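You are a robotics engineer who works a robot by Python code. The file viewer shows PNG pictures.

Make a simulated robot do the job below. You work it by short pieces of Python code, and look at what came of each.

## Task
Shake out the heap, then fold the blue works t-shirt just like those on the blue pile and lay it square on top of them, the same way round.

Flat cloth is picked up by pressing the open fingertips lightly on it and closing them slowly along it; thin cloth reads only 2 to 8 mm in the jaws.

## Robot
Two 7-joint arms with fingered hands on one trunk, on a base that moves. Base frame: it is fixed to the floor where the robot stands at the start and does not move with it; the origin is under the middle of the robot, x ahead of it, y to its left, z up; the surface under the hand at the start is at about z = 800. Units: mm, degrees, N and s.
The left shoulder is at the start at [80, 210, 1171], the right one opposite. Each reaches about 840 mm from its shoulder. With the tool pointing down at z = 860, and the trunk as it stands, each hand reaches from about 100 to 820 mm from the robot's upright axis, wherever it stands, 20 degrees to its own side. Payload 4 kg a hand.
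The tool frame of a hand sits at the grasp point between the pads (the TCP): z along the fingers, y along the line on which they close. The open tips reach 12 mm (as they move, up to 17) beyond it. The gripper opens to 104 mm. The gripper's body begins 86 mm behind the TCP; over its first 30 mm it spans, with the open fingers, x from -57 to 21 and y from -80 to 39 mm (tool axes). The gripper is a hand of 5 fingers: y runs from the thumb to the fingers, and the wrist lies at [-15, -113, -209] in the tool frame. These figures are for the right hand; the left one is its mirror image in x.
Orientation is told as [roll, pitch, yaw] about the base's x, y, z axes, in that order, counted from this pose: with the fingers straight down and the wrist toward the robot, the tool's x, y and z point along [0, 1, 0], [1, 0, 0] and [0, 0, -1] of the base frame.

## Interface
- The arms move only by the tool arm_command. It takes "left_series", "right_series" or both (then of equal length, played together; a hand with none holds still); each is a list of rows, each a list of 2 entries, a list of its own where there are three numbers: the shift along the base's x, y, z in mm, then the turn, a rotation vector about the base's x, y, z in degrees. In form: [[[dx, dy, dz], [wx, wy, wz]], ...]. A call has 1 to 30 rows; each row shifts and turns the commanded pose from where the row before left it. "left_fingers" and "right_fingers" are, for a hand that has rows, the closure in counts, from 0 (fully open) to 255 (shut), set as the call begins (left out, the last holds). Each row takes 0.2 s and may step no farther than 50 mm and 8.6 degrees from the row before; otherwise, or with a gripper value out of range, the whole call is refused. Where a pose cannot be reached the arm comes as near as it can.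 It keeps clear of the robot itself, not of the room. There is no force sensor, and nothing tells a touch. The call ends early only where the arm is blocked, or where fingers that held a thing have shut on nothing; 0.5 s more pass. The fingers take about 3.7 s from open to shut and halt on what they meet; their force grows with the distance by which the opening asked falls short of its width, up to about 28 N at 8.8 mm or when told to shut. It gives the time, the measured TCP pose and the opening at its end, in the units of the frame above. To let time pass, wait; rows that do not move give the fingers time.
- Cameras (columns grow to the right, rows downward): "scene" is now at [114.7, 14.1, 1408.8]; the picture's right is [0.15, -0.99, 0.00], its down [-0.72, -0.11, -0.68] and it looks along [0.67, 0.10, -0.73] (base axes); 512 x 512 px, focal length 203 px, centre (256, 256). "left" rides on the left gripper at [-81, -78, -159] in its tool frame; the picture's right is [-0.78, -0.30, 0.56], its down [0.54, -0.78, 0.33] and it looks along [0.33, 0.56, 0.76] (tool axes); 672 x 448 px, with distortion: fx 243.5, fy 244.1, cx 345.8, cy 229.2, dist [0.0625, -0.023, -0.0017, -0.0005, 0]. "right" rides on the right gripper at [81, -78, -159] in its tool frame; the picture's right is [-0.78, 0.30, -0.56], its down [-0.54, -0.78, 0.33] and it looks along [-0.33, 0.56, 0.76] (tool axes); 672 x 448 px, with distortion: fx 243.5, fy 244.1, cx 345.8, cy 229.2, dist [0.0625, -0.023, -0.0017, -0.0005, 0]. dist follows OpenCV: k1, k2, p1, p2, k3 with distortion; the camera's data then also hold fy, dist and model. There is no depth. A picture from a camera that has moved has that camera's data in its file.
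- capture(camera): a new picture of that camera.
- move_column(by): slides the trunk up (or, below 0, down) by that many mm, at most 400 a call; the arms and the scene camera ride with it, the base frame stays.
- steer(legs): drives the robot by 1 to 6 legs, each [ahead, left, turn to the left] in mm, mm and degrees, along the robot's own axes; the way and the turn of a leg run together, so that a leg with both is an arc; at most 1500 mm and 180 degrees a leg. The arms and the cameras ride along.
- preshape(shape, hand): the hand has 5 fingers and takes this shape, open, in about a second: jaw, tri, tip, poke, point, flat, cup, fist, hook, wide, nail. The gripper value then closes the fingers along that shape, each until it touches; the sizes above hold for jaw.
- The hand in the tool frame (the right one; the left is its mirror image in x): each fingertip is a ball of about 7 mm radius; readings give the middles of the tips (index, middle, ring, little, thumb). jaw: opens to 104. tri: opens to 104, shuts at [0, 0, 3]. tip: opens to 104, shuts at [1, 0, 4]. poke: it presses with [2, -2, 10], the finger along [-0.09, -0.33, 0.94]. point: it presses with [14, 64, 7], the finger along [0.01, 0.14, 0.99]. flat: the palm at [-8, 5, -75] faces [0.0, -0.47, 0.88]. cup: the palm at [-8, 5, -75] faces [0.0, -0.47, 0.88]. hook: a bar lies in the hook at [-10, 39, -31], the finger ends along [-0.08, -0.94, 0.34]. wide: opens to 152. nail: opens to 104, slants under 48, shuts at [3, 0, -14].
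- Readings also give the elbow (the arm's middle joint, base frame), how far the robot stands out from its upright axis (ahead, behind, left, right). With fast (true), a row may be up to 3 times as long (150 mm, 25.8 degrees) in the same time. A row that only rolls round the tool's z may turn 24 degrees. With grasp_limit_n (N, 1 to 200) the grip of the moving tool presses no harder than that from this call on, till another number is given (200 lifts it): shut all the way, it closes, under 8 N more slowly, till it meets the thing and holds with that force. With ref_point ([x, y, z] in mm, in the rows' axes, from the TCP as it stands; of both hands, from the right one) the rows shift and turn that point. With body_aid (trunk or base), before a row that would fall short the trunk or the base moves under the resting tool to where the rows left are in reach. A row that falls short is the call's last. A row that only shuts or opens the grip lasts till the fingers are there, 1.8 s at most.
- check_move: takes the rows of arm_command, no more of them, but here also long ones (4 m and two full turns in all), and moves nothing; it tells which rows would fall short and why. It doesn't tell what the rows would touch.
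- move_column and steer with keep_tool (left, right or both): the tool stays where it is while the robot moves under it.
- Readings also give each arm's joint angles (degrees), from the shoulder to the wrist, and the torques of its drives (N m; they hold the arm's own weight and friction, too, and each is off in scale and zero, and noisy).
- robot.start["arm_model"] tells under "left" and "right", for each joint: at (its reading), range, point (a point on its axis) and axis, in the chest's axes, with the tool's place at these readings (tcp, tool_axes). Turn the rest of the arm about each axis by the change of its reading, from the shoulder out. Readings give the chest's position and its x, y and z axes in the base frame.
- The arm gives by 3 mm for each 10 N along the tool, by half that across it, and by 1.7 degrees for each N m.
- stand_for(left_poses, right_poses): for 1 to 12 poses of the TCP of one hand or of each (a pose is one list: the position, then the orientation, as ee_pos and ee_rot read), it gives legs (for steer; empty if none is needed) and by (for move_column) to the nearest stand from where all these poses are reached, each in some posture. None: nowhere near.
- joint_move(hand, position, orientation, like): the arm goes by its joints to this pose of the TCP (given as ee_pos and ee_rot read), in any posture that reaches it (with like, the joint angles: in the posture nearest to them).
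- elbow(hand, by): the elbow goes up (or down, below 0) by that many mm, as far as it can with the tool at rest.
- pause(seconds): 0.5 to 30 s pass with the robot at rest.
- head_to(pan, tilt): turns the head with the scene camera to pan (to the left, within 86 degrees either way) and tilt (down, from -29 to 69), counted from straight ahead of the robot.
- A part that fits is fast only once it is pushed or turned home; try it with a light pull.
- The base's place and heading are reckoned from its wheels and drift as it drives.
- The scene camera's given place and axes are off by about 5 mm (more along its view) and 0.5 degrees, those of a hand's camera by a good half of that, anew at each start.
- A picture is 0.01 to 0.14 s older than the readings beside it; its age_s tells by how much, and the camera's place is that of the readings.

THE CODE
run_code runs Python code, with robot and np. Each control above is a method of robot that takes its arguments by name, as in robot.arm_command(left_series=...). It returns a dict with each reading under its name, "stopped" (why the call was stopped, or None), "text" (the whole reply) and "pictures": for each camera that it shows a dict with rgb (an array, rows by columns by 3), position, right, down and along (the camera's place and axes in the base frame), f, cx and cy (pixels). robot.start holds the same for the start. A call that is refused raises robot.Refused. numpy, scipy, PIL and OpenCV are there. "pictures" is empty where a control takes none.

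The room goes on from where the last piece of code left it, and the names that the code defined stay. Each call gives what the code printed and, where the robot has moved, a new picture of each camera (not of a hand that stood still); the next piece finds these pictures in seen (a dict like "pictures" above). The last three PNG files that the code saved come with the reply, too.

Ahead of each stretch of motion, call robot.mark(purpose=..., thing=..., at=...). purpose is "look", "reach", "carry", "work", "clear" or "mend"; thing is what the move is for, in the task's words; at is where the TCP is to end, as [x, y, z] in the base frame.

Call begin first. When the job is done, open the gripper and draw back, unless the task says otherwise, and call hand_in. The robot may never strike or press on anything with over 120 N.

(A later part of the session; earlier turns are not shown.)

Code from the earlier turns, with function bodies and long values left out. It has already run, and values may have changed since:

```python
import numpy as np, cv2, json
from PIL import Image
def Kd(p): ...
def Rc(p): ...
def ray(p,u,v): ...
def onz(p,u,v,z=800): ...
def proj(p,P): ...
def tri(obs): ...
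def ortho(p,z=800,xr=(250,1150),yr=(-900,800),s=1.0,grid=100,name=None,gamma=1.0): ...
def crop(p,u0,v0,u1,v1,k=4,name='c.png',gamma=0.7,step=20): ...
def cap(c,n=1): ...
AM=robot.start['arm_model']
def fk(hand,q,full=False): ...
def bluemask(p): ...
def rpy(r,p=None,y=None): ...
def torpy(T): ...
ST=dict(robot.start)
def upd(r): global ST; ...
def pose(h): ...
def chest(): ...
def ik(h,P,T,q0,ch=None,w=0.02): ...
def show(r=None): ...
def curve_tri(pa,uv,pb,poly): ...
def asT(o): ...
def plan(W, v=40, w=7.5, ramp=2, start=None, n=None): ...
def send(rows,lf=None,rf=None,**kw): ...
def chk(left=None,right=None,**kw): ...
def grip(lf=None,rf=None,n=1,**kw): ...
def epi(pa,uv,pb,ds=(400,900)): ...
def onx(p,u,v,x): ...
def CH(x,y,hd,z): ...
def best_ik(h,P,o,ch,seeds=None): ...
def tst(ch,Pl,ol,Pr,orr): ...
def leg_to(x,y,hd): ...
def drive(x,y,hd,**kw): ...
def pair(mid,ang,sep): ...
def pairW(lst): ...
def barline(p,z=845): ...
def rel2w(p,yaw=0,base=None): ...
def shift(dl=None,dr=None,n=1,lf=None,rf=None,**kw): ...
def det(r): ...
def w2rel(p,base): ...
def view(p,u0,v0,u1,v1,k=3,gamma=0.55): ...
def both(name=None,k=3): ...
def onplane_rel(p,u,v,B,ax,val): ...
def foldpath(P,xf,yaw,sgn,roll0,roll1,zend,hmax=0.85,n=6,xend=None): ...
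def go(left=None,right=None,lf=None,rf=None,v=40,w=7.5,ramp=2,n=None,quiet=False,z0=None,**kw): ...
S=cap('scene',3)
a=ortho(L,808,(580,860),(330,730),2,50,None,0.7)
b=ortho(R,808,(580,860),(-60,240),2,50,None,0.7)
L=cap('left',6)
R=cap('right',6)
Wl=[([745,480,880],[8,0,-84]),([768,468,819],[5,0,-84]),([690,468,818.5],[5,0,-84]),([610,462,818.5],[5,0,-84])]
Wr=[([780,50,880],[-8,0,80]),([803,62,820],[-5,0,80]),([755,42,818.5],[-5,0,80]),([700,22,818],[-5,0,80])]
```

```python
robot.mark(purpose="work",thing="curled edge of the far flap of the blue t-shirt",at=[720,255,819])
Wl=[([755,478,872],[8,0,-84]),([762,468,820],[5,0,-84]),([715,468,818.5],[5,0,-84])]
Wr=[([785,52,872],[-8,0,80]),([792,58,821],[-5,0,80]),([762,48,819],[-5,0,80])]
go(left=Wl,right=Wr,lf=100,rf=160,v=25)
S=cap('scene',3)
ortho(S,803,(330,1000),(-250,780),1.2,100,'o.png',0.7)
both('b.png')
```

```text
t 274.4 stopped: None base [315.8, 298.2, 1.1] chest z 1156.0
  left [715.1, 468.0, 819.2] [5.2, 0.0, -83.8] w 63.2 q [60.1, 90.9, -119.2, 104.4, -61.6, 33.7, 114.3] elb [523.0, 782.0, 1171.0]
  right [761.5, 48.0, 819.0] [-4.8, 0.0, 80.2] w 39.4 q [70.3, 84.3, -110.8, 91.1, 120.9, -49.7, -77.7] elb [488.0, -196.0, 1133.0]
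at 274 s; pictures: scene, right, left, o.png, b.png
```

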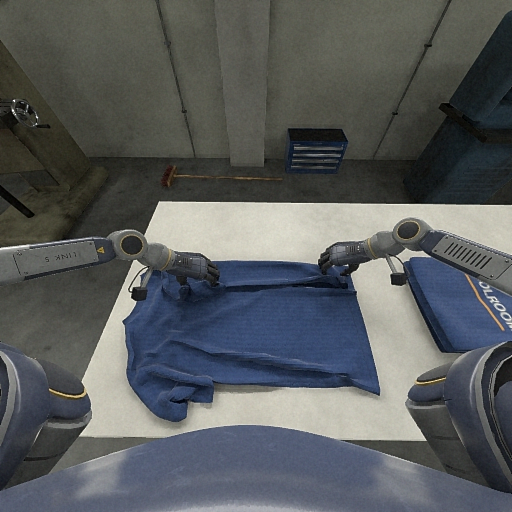

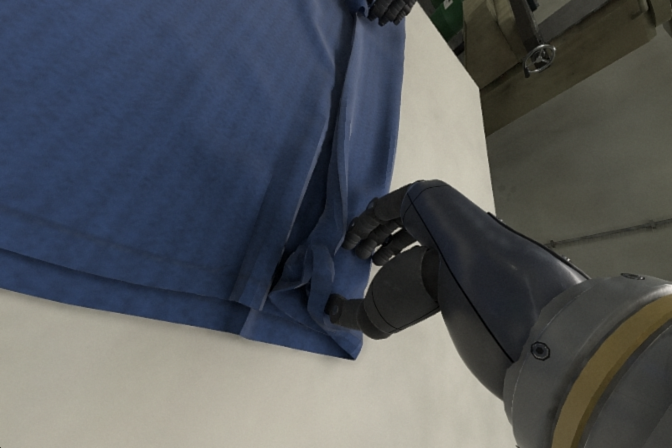

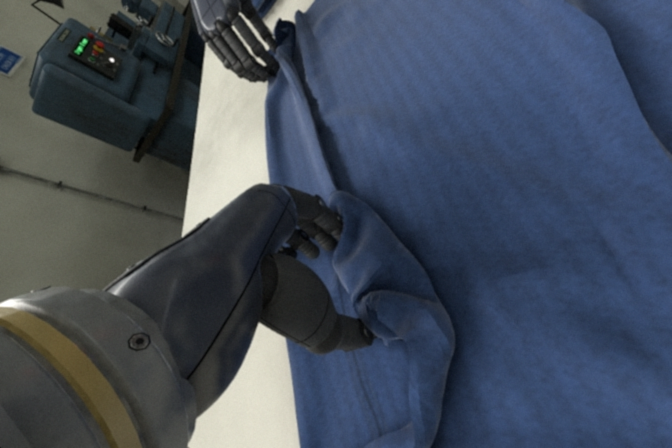

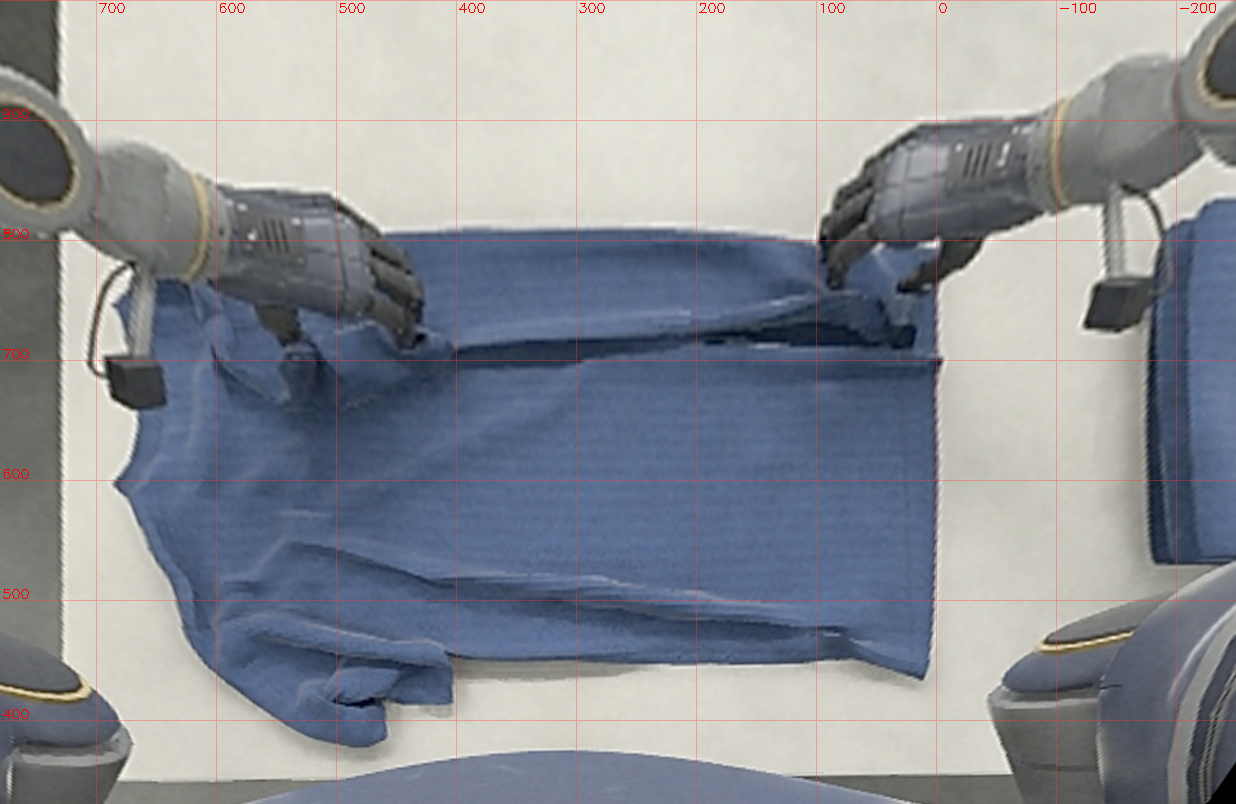

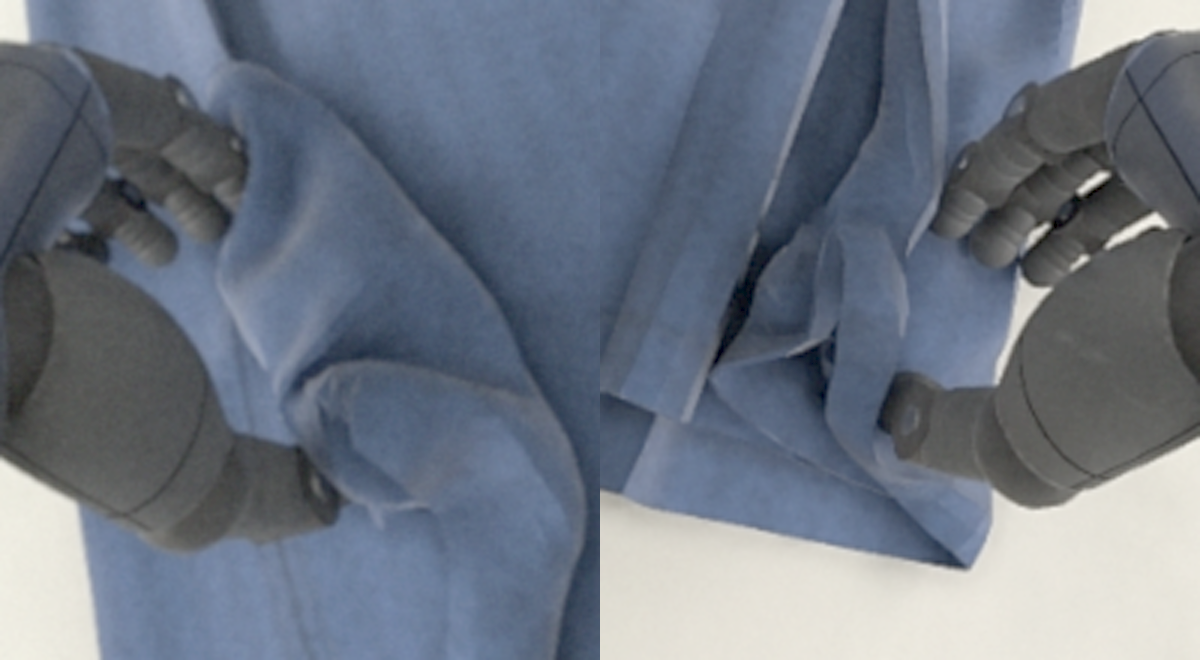

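```python
robot.mark(purpose="mend",thing="far hem corner of the blue t-shirt",at=[788,54,819])
go(left=[([680,468,821],[5,0,-84])],right=[([788,54,819],[-5,0,80])],v=10)
S=cap('scene',3)
ortho(S,803,(330,1000),(-250,780),1.2,100,'o.png',0.7)
both('b.png')
```

```text
t 276.2 stopped: None base [315.8, 298.2, 1.1] chest z 1155.7
  left [679.6, 468.2, 820.8] [5.2, 0.0, -84.3] w 63.2 q [64.1, 92.5, -121.6, 111.5, -65.1, 30.7, 116.5] elb [504.0, 789.0, 1179.0]
  right [787.5, 54.0, 819.5] [-4.9, -0.1, 79.9] w 39.4 q [65.9, 83.3, -108.9, 86.1, 121.1, -50.9, -77.0] elb [509.0, -188.0, 1127.0]
at 276 s; pictures: scene, right, left, o.png, b.png
```

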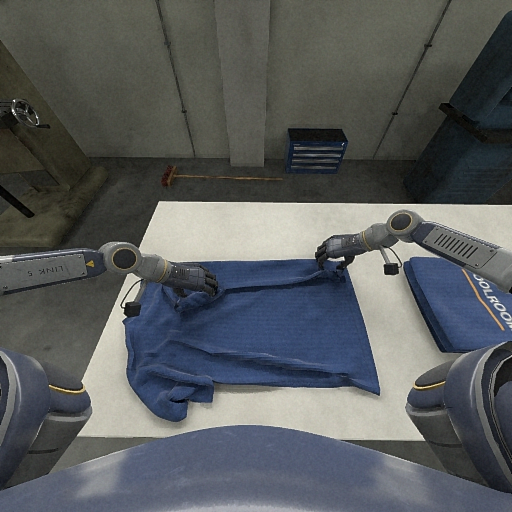

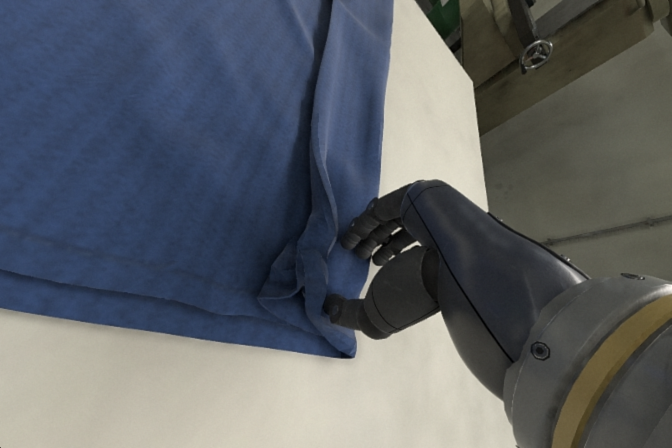

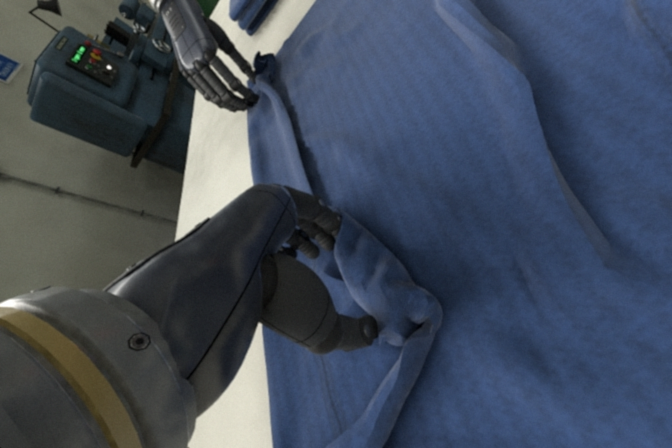

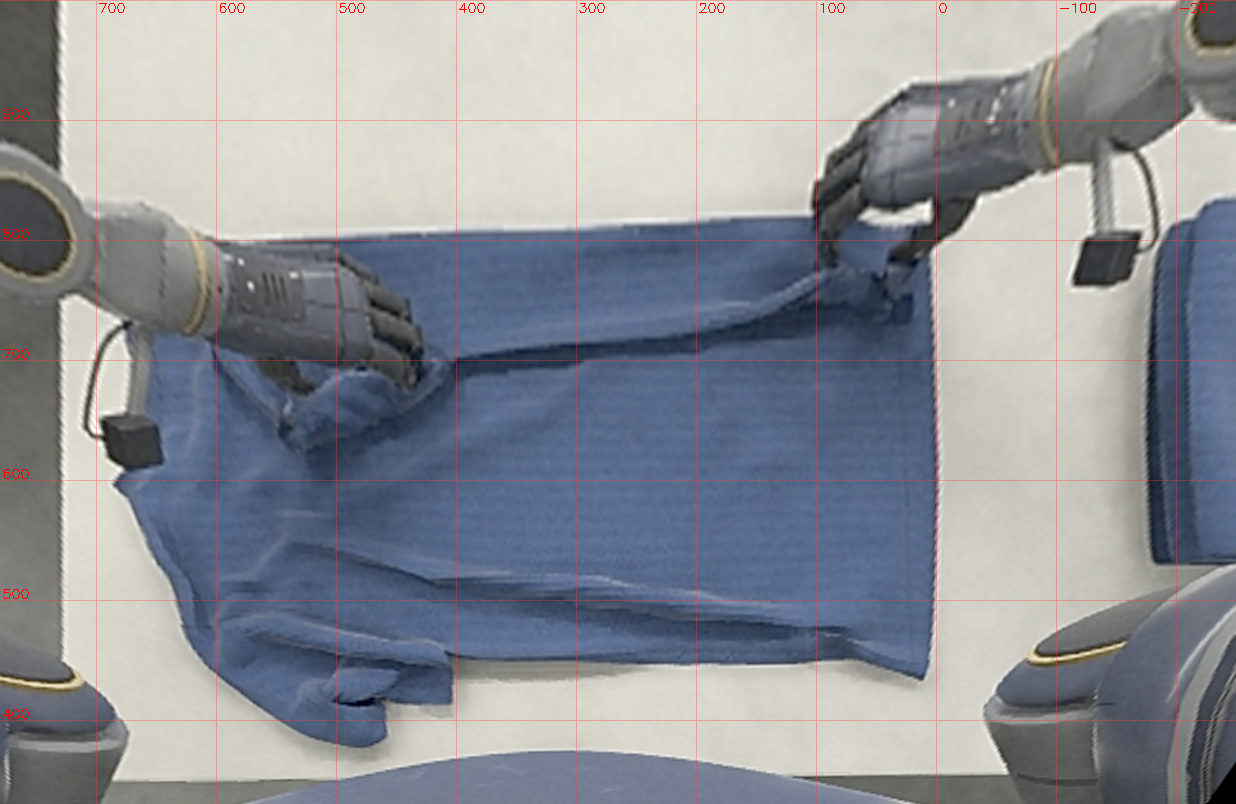

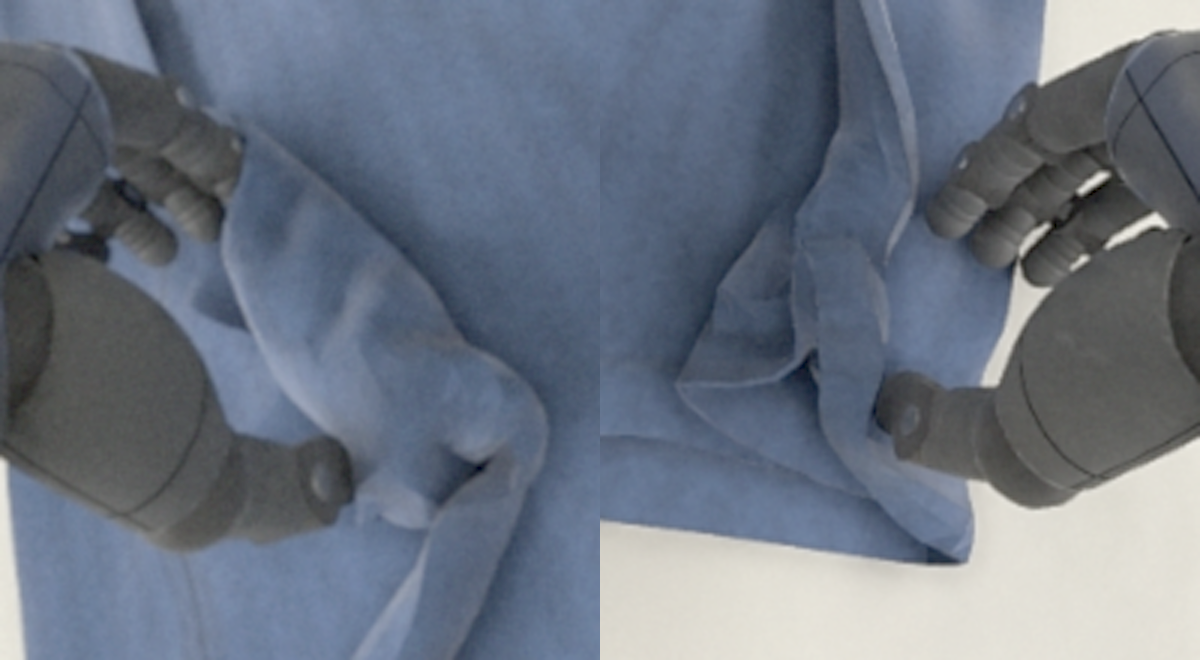

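```python
robot.mark(purpose="work",thing="curled edge of the far flap of the blue t-shirt",at=[685,255,824])
go(left=[([668,468,821],[5,0,-84]),([632,468,821],[5,0,-84])],right=[([786,54,828],[-5,0,80]),([748,48,827],[-5,0,80])],v=10)
S=cap('scene',3)
ortho(S,803,(330,1000),(-250,780),1.2,100,'o.png',0.7)
both('b.png')
```

```text
t 278.2 stopped: None base [315.8, 298.2, 1.1] chest z 1154.9
  left [631.9, 467.2, 821.0] [4.6, 0.0, -83.8] w 63.2 q [67.8, 96.0, -127.1, 120.3, -69.4, 24.3, 120.2] elb [486.0, 793.0, 1199.0]
  right [747.9, 47.5, 826.8] [-4.9, -0.1, 79.9] w 39.4 q [72.8, 86.0, -111.1, 94.7, 121.0, -49.0, -76.7] elb [476.0, -200.0, 1141.0]
at 278 s; pictures: scene, right, left, o.png, b.png
```

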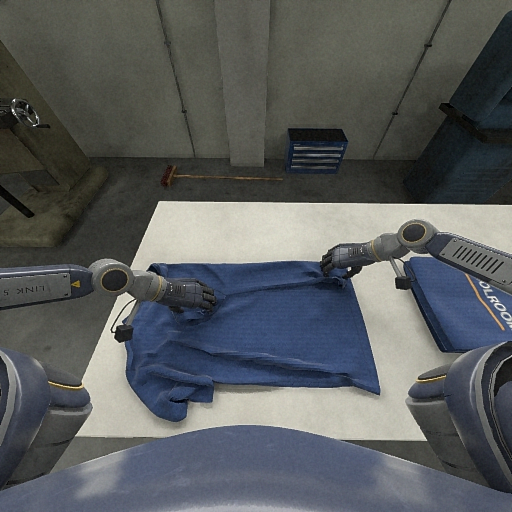

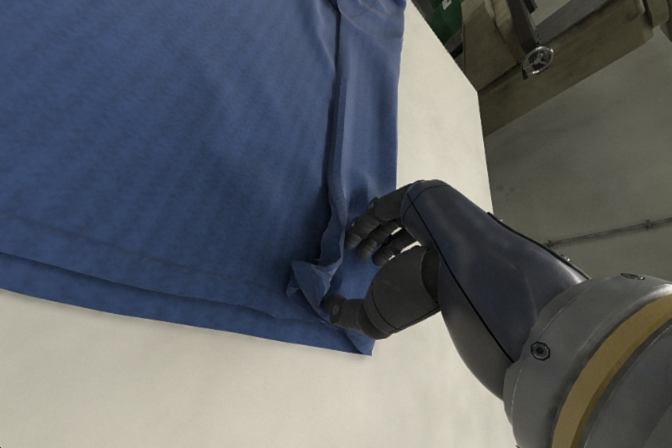

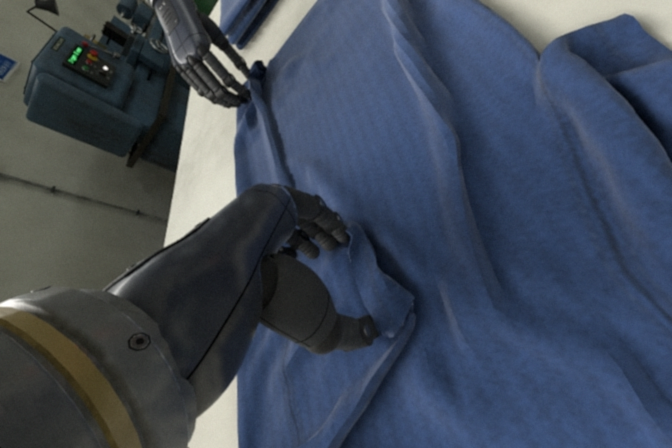

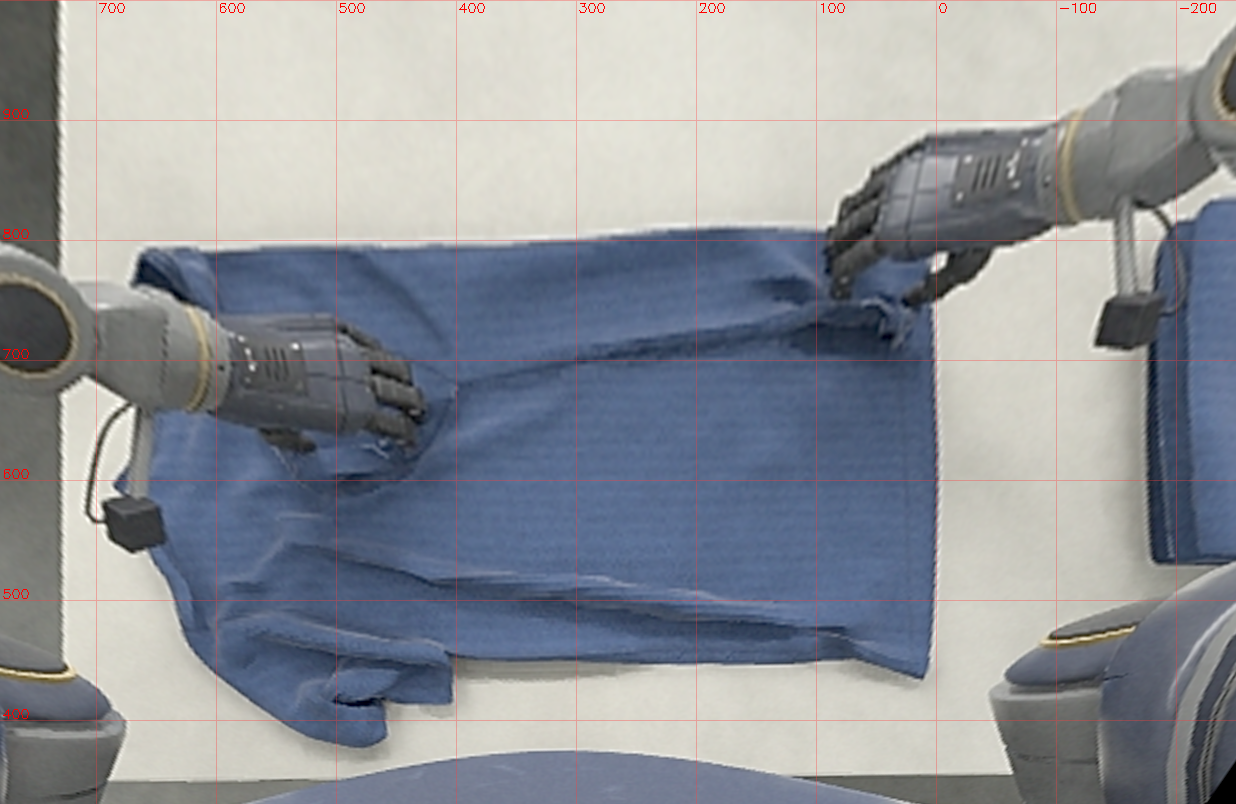

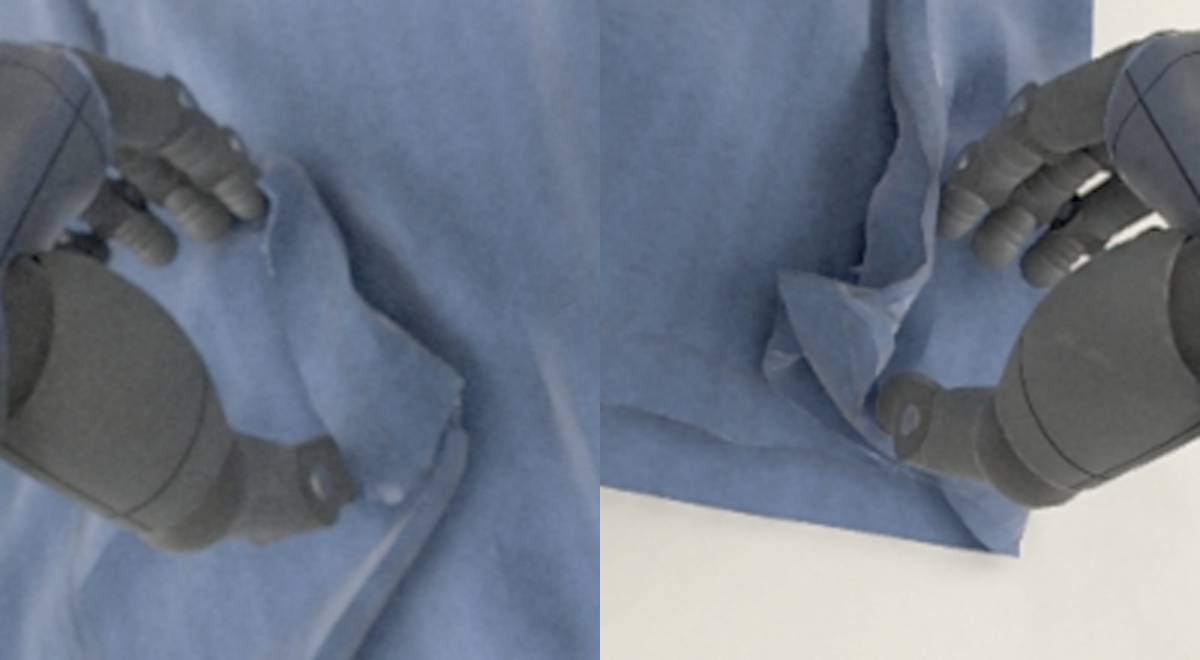

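```python
robot.mark(purpose="clear",thing="far flap of the blue t-shirt",at=[650,260,920])
go(left=[([612,470,830],[5,0,-84]),([596,474,850],[6,0,-84]),([600,520,920],[8,0,-80])],right=[([730,44,830],[-5,0,80]),([708,36,846],[-6,0,80]),([680,0,920],[-8,0,78])],v=18)
S=cap('scene',3)
ortho(S,805,(330,1000),(-250,780),1.2,100,'o.png',0.7)
L=cap('left',3); R=cap('right',3)
a=ortho(L,808,(330,860),(330,730),1.7,50,None,0.7); b=ortho(R,808,(330,860),(-60,340),1.7,50,None,0.7)
Image.fromarray(np.hstack([a,b])).save('b.png')
```

```text
t 280.7 stopped: None base [315.8, 298.2, 1.1] chest z 1156.2
  left [600.2, 520.8, 920.7] [8.4, 0.0, -80.0] w 63.2 q [96.9, 102.7, -104.0, 131.4, -57.3, 44.2, 111.1] elb [334.0, 797.0, 1227.0]
  right [680.0, 0.0, 920.1] [-8.0, 0.2, 77.9] w 39.4 q [93.9, 96.9, -100.8, 109.5, 127.6, -57.4, -78.8] elb [365.0, -205.0, 1196.0]
at 281 s; pictures: scene, right, left, o.png, b.png
```

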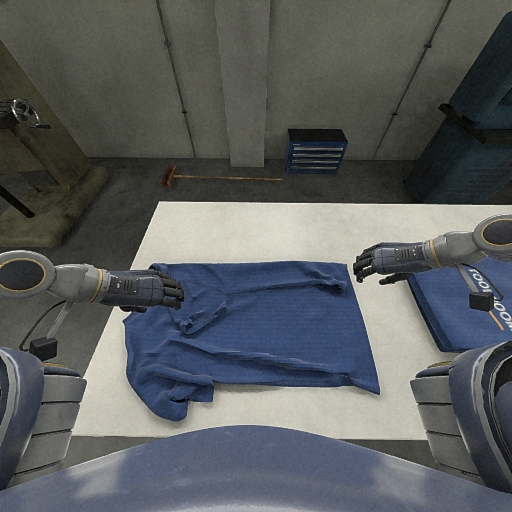

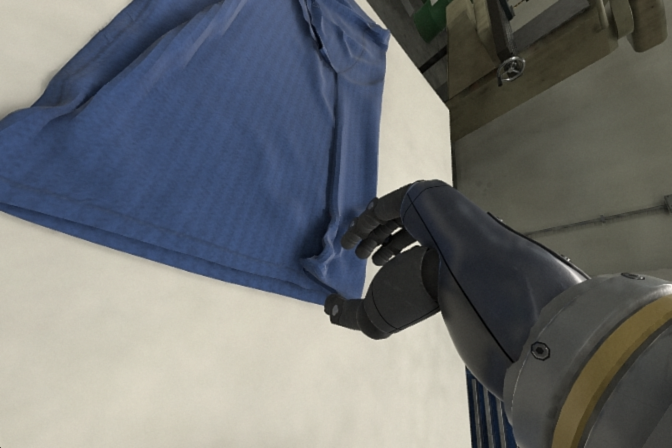

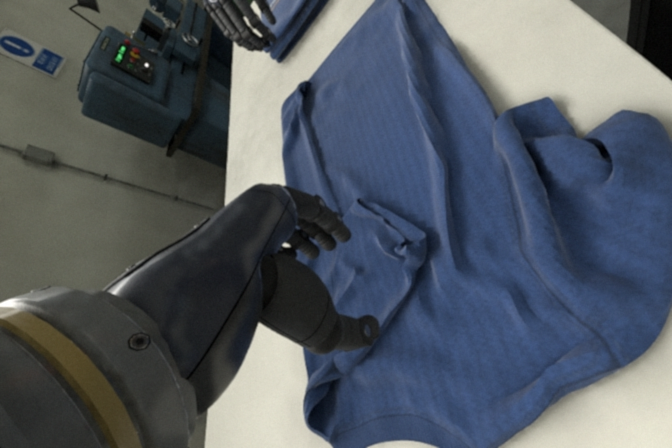

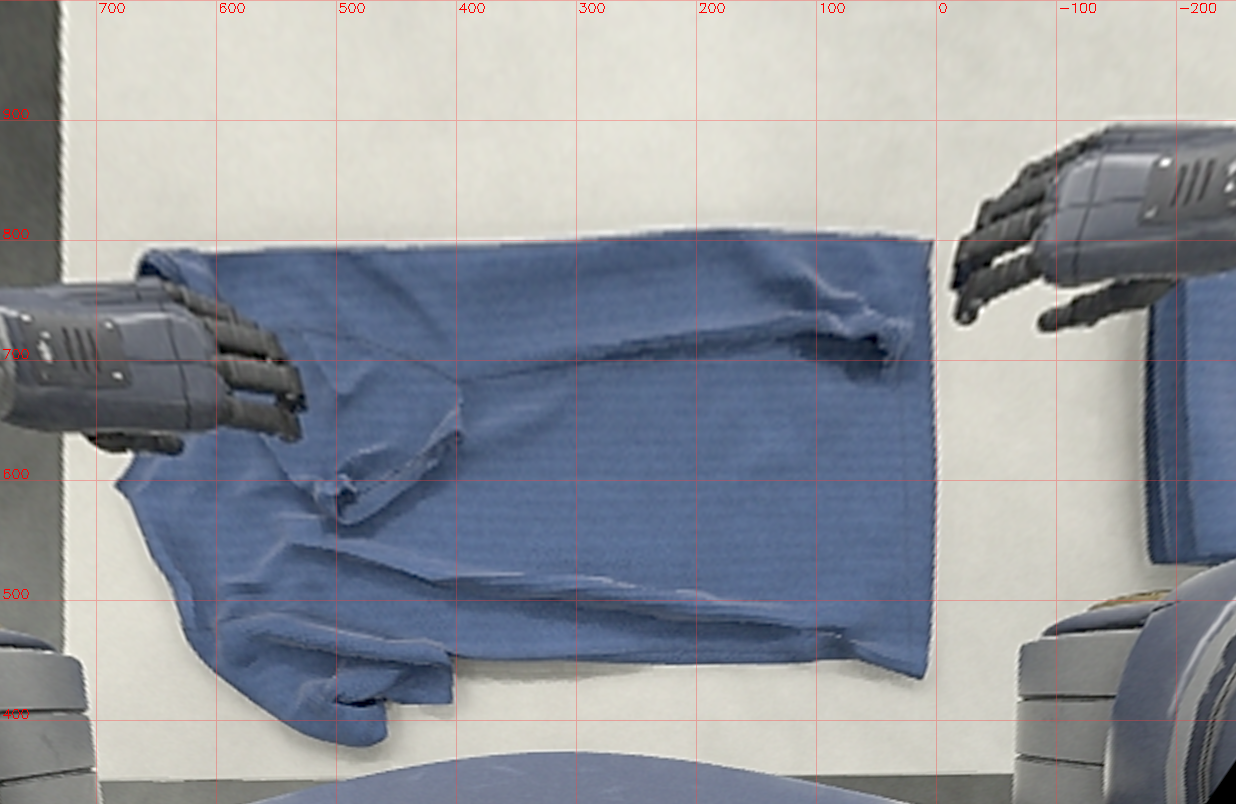

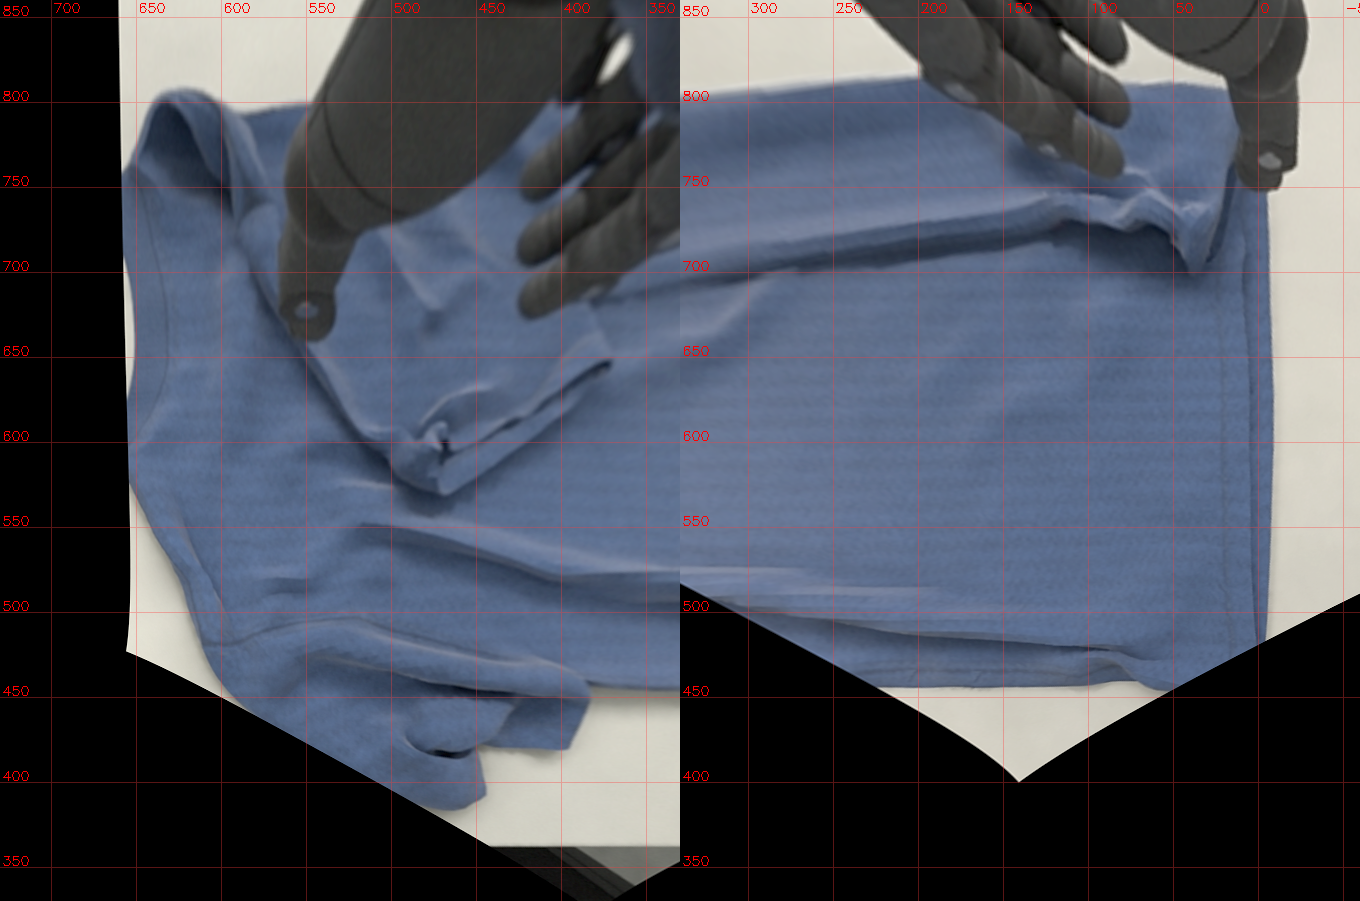

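```python
L=cap('left',6); S=cap('scene',6)
crop(L,470,70,672,380,4,'a.png',0.6)
crop(S,115,330,245,430,8,'c.png',0.6)
for bx in (40,80,120):
  print('base',bx)
  for cz in (1156,1230):
    ch=CH(bx,270,0,cz)
    print(' chest',cz)
    tst(ch,[400,465,812],[0,0,-80],[450,30,812],[0,0,84])
    tst(ch,[350,465,850],[0,0,-80],[440,30,830],[0,0,84])
    tst(ch,[710,480,835],[-45,0,-80],[610,30,835],[45,0,84])
```

```text
base 40
 chest 1156
 L [400, 465, 812] [0, 0, -80] [ 82.8  41.8 -88.1 107.5  75.9 -85.7 -59.3] err 0.0 elb [126. 680. 933.]
 R [450, 30, 812] [0, 0, 84] [ 70.3  43.  -71.4  92.3  77.7 -93.6 -70.6] err 0.0 elb [ 170. -135.  932.]
 L [350, 465, 850] [0, 0, -80] [  89.8   66.  -102.2  120.1   92.   -68.   -52.7] err 0.0 elb [ 102.  755. 1039.]
 R [440, 30, 830] [0, 0, 84] [ 71.7  43.7 -70.8  95.9  79.  -95.7 -68.1] err 0.0 elb [ 167. -139.  934.]
 L [710, 480, 835] [-45, 0, -80] [  12.9   75.8  -23.6    4.    63.7 -101.7  -71. ] err 130.6 elb [ 398.  551. 1066.]
 R [610, 30, 835] [45, 0, 84] [  15.6   73.7  -27.3    4.    62.8 -112.3  -77.2] err 66.5 elb [ 390.  -26. 1055.]
 chest 1230
 L [400, 465, 812] [0, 0, -80] [  86.3   42.8 -102.    98.9   75.6  -72.1  -67.3] err 0.0 elb [ 115.  687. 1014.]
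 R [450, 30, 812] [0, 0, 84] [ 68.4  30.5 -65.9  84.2  64.7 -93.3 -82.8] err 0.0 elb [157. -82. 967.]
 L [350, 465, 850] [0, 0, -80] [  88.4   66.1 -117.3  112.5   89.3  -53.7  -60.2] err 0.0 elb [ 110.  758. 1118.]
 R [440, 30, 830] [0, 0, 84] [ 71.5  31.2 -68.   88.6  66.2 -95.2 -80.1] err 0.0 elb [151. -88. 969.]
 L [710, 480, 835] [-45, 0, -80] [ 12.8  70.3 -24.5   4.   63.  -95.3 -75. ] err 145.4 elb [ 388.  549. 1113.]
 R [610, 30, 835] [45, 0, 84] [  15.7   68.   -29.2    4.    62.6 -105.1  -81.3] err 84.0 elb [ 379.  -24. 1102.]
base 80
 chest 1156
 L [400, 465, 812] [0, 0, -80] [  87.9   65.2 -108.7  114.9   90.1  -61.7  -56.5] err 0.0 elb [ 152.  755. 1037.]
 R [450, 30, 812] [0, 0, 84] [ 81.1  41.7 -79.4 100.5  78.3 -93.7 -69.8] err 0.0 elb [ 172. -138.  929.]
 L [350, 465, 850] [0, 0, -80] [  96.8   72.5 -109.8  127.    93.7  -61.4  -54.4] err 0.0 elb [ 108.  763. 1073.]
 R [440, 30, 830] [0, 0, 84] [ 82.3  42.4 -78.2 104.   79.7 -96.1 -67.4] err 0.0 elb [ 168. -140.  931.]
 L [710, 480, 835] [-45, 0, -80] [  13.3   74.8  -23.5    4.    63.3 -105.1  -71.6] err 100.7 elb [ 436.  553. 1061.]
 R [610, 30, 835] [45, 0, 84] [  17.4   74.   -88.5    4.   123.1 -113.   -78.2] err 36.5 elb [ 429.  -46. 1073.]
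 chest 1230
 L [400, 465, 812] [0, 0, -80] [  86.2   62.4 -120.3  105.8   88.3  -50.6  -64.2] err 0.0 elb [ 161.  751. 1101.]
 R [450, 30, 812] [0, 0, 84] [ 85.   35.8 -87.   92.2  72.2 -87.  -79.9] err 0.0 elb [ 156. -116.  986.]
 L [350, 465, 850] [0, 0, -80] [  93.    72.3 -125.7  118.7   89.5  -46.3  -61. ] err 0.0 elb [ 129.  767. 1151.]
 R [440, 30, 830] [0, 0, 84] [ 87.5  38.5 -89.4  96.4  74.7 -87.3 -77.1] err 0.0 elb [ 149. -128.  995.]
 L [710, 480, 835] [-45, 0, -80] [ 13.3  69.2 -24.5   4.   62.5 -98.4 -75.7] err 116.7 elb [ 425.  550. 1108.]
 R [610, 30, 835] [45, 0, 84] [  16.4   66.4  -28.3    4.    61.1 -107.8  -82.3] err 55.5 elb [ 415.  -25. 1094.]
base 120
 chest 1156
 L [400, 465, 812] [0, 0, -80] [  93.7   71.7 -116.9  121.6   91.1  -54.5  -57.5] err 0.0 elb [ 164.  765. 1071.]
 R [450, 30, 812] [0, 0, 84] [  90.9   60.4 -100.7  108.    92.7  -74.8  -68.7] err 0.0 elb [ 177. -203. 1010.]
 L [350, 465, 850] [0, 0, -80] [ 103.8   79.2 -117.2  133.3   94.6  -55.   -58.1] err 0.0 elb [ 112.  763. 1110.]
 R [440, 30, 830] [0, 0, 84] [ 92.6  61.6 -99.1 111.4  94.  -76.7 -66.9] err 0.0 elb [ 169. -205. 1016.]
 L [710, 480, 835] [-45, 0, -80] [  13.8   73.6  -23.2    4.    62.6 -108.2  -72.2] err 70.7 elb [ 473.  554. 1055.]
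 R [610, 30, 835] [45, 0, 84] [  18.9   74.6 -128.6    7.   162.  -113.   -79.9] err 8.1 elb [ 472.  -50. 1089.]
 chest 1230
 L [400, 465, 812] [0, 0, -80] [  90.2   68.2 -129.1  111.8   88.6  -43.1  -64.3] err 0.0 elb [ 184.  763. 1132.]
 R [450, 30, 812] [0, 0, 84] [  90.2   58.2 -112.1   99.3   91.   -64.1  -77. ] err 0.0 elb [ 181. -200. 1078.]
 L [350, 465, 850] [0, 0, -80] [  96.9   78.2 -134.3  124.1   88.8  -38.7  -62.8] err 0.0 elb [ 151.  772. 1184.]
 R [440, 30, 830] [0, 0, 84] [  92.1   60.7 -112.2  103.4   92.1  -64.6  -75.2] err 0.0 elb [ 172. -205. 1089.]
 L [710, 480, 835] [-45, 0, -80] [  13.8   67.8  -24.3    4.    61.8 -101.3  -76.5] err 88.1 elb [ 462.  552. 1101.]
 R [610, 30, 835] [45, 0, 84] [  17.2   64.6  -27.4    4.    59.4 -110.2  -83.5] err 27.4 elb [ 449.  -27. 1086.]
at 281 s; pictures: a.png, c.png
```

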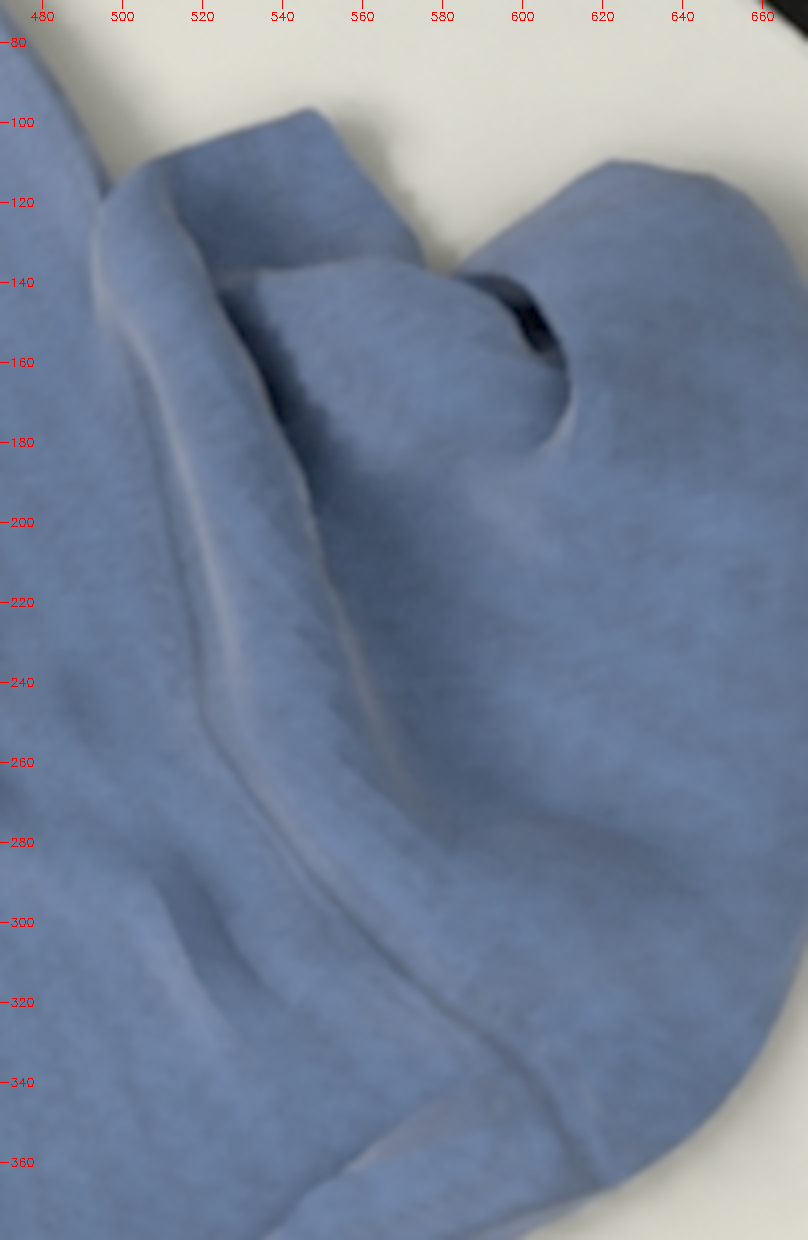

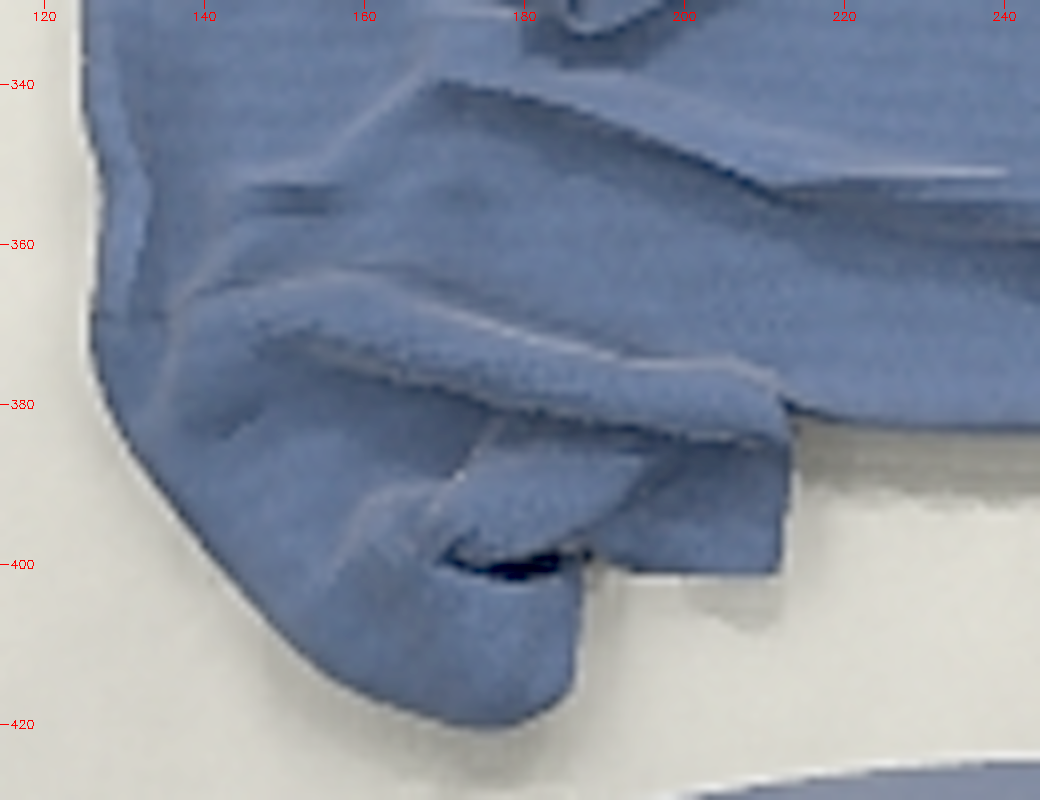

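```python
print(ST['stands out'])
for bx in (160,190,220):
    ch=CH(bx,260,0,1156)
    print('base',bx)
    tst(ch,[402,470,812],[8,0,-80],[450,30,812],[-8,0,84])
    tst(ch,[340,485,850],[8,0,-80],[440,30,830],[-8,0,84])
    tst(ch,[715,490,835],[-35,0,-70],[610,30,835],[45,0,80])
for nm,(u,v) in dict(tip1=(622,110),tip2=(650,115),tip3=(668,135),notch=(582,137),und=(548,97),arm=(496,120),sh=(619,366),o1=(660,330)).items():
    print(nm,onz(L,u,v,806).round(0),onz(L,u,v,815).round(0))
for nm,(u,v) in dict(tip1=(186,416),tip2=(174,420.5),o=(152,410),notch=(187.5,400),und=(212,401),arm=(213,380),sh=(126,369),hem=(379.5,393.5),side=(352,385)).items():
    print(nm,onz(S,u,v,806).round(0),onz(S,u,v,815).round(0))
```

```text
[420.0, 270.0, 570.0, 560.0]
base 160
 L [402, 470, 812] [8, 0, -80] [ 105.    82.  -129.3  130.2   89.5  -39.4  -68.4] err 0.0 elb [ 148.  754. 1128.]
 R [450, 30, 812] [-8, 0, 84] [ 101.5   71.1 -115.5  120.6   93.   -56.5  -73.2] err 0.0 elb [ 165. -228. 1066.]
 L [340, 485, 850] [8, 0, -80] [ 105.   111.8 -143.4  139.2  131.4  -20.1 -109.8] err 0.1 elb [ 158.  729. 1283.]
 R [440, 30, 830] [-8, 0, 84] [ 104.1   72.3 -113.2  124.    94.2  -59.   -72.3] err 0.0 elb [ 152. -226. 1072.]
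 L [715, 490, 835] [-35, 0, -70] [  17.9   72.9  -21.6    4.    61.9 -104.1  -73.8] err 7.2 elb [ 506.  563. 1052.]
 R [610, 30, 835] [45, 0, 80] [  33.7   62.1  -63.1   34.5   99.3 -113.   -60.9] err 0.0 elb [ 448. -110. 1008.]
base 190
 L [402, 470, 812] [8, 0, -80] [ 105.    90.7 -138.1  133.5   92.7  -28.8  -73.6] err 0.0 elb [ 180.  755. 1176.]
 R [450, 30, 812] [-8, 0, 84] [ 105.    78.2 -122.1  124.8   95.8  -49.4  -76.6] err 0.0 elb [ 177. -232. 1104.]
 L [340, 485, 850] [8, 0, -80] [ 105.   114.9 -145.   141.   132.8  -20.5 -111.7] err 18.4 elb [ 190.  722. 1298.]
 R [440, 30, 830] [-8, 0, 84] [ 105.    84.9 -122.2  128.1  101.   -46.   -77.6] err 0.0 elb [ 176. -236. 1139.]
 L [715, 490, 835] [-35, 0, -70] [  26.5   65.6  -45.3   23.1   84.9 -105.3  -64.8] err 0.0 elb [ 503.  602. 1021.]
 R [610, 30, 835] [45, 0, 80] [  40.9   57.6  -64.1   47.    98.6 -113.   -55.5] err 0.0 elb [ 447. -127.  988.]
base 220
 L [402, 470, 812] [8, 0, -80] [ 105.    96.6 -145.   136.    96.1  -22.1  -79.8] err 5.2 elb [ 212.  752. 1208.]
 R [450, 30, 812] [-8, 0, 84] [ 105.    88.5 -130.8  128.5  101.8  -37.9  -82.8] err 0.0 elb [ 208. -237. 1161.]
 L [340, 485, 850] [8, 0, -80] [ 105.   117.3 -145.   142.8  130.8  -21.9 -109. ] err 40.1 elb [ 222.  716. 1309.]
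 R [440, 30, 830] [-8, 0, 84] [ 105.    95.4 -131.1  131.8  108.4  -34.8  -86.4] err 0.1 elb [ 209. -234. 1197.]
 L [715, 490, 835] [-35, 0, -70] [  34.3   59.7  -49.5   38.9   87.4 -105.7  -58. ] err 0.0 elb [500. 624. 995.]
 R [610, 30, 835] [45, 0, 80] [  47.7   53.9  -66.5   57.1   98.5 -113.   -51.6] err 0.0 elb [ 447. -139.  973.]
tip1 [392. 444. 806.] [395. 448. 815.]
tip2 [384. 458. 806.] [387. 462. 815.]
tip3 [385. 478. 806.] [388. 482. 815.]
notch [420. 449. 806.] [422. 453. 815.]
und [419. 396. 806.] [421. 402. 815.]
arm [460. 385. 806.] [460. 392. 815.]
sh [481. 611. 806.] [481. 610. 815.]
o1 [452. 595. 806.] [453. 594. 815.]
tip1 [386. 457. 806.] [387. 455. 815.]
tip2 [378. 482. 806.] [379. 479. 815.]
o [396. 537. 806.] [396. 533. 815.]
notch [416. 460. 806.] [416. 458. 815.]
und [415. 403. 806.] [415. 401. 815.]
arm [456. 406. 806.] [456. 405. 815.]
sh [476. 627. 806.] [475. 622. 815.]
hem [436.  11. 806.] [435.  15. 815.]
side [452.  71. 806.] [451.  75. 815.]
at 281 s; pictures: none, as the robot has not moved
```

```python
print(AM['left']['range'])
robot.mark(purpose="reach",thing="near sleeve and near hem corner of the blue t-shirt",at=[470,240,920])
drive(150,275,0)
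S=cap('scene',3)
ortho(S,805,(300,900),(-250,780),1.2,100,'o.png',0.7)
L=cap('left',3); R=cap('right',3)
a=ortho(L,808,(320,620),(340,660),2,50,None,0.7); b=ortho(R,803,(320,620),(-60,240),2,50,None,0.7)
Image.fromarray(np.hstack([a,b])).save('b.png')
```

```text
[[-107.0, 107.0], [-66.0, 124.0], [-147.0, 147.0], [2.0, 147.0], [-164.0, 164.0], [-115.0, 115.0], [-172.0, 172.0]]
t 283.2 stopped: None base [146.1, 275.7, 0.0] chest z 1156.5
  left [435.4, 492.7, 920.8] [8.3, 0.0, -81.2] w 63.2 q [98.0, 97.4, -101.5, 131.4, -62.4, 48.9, 114.8] elb [169.0, 779.0, 1199.0]
  right [505.5, -29.1, 920.3] [-8.0, 0.2, 76.8] w 39.4 q [93.9, 96.9, -100.9, 109.6, 127.5, -57.3, -78.9] elb [188.0, -228.0, 1196.0]
at 283 s; pictures: scene, right, left, o.png, b.png
```

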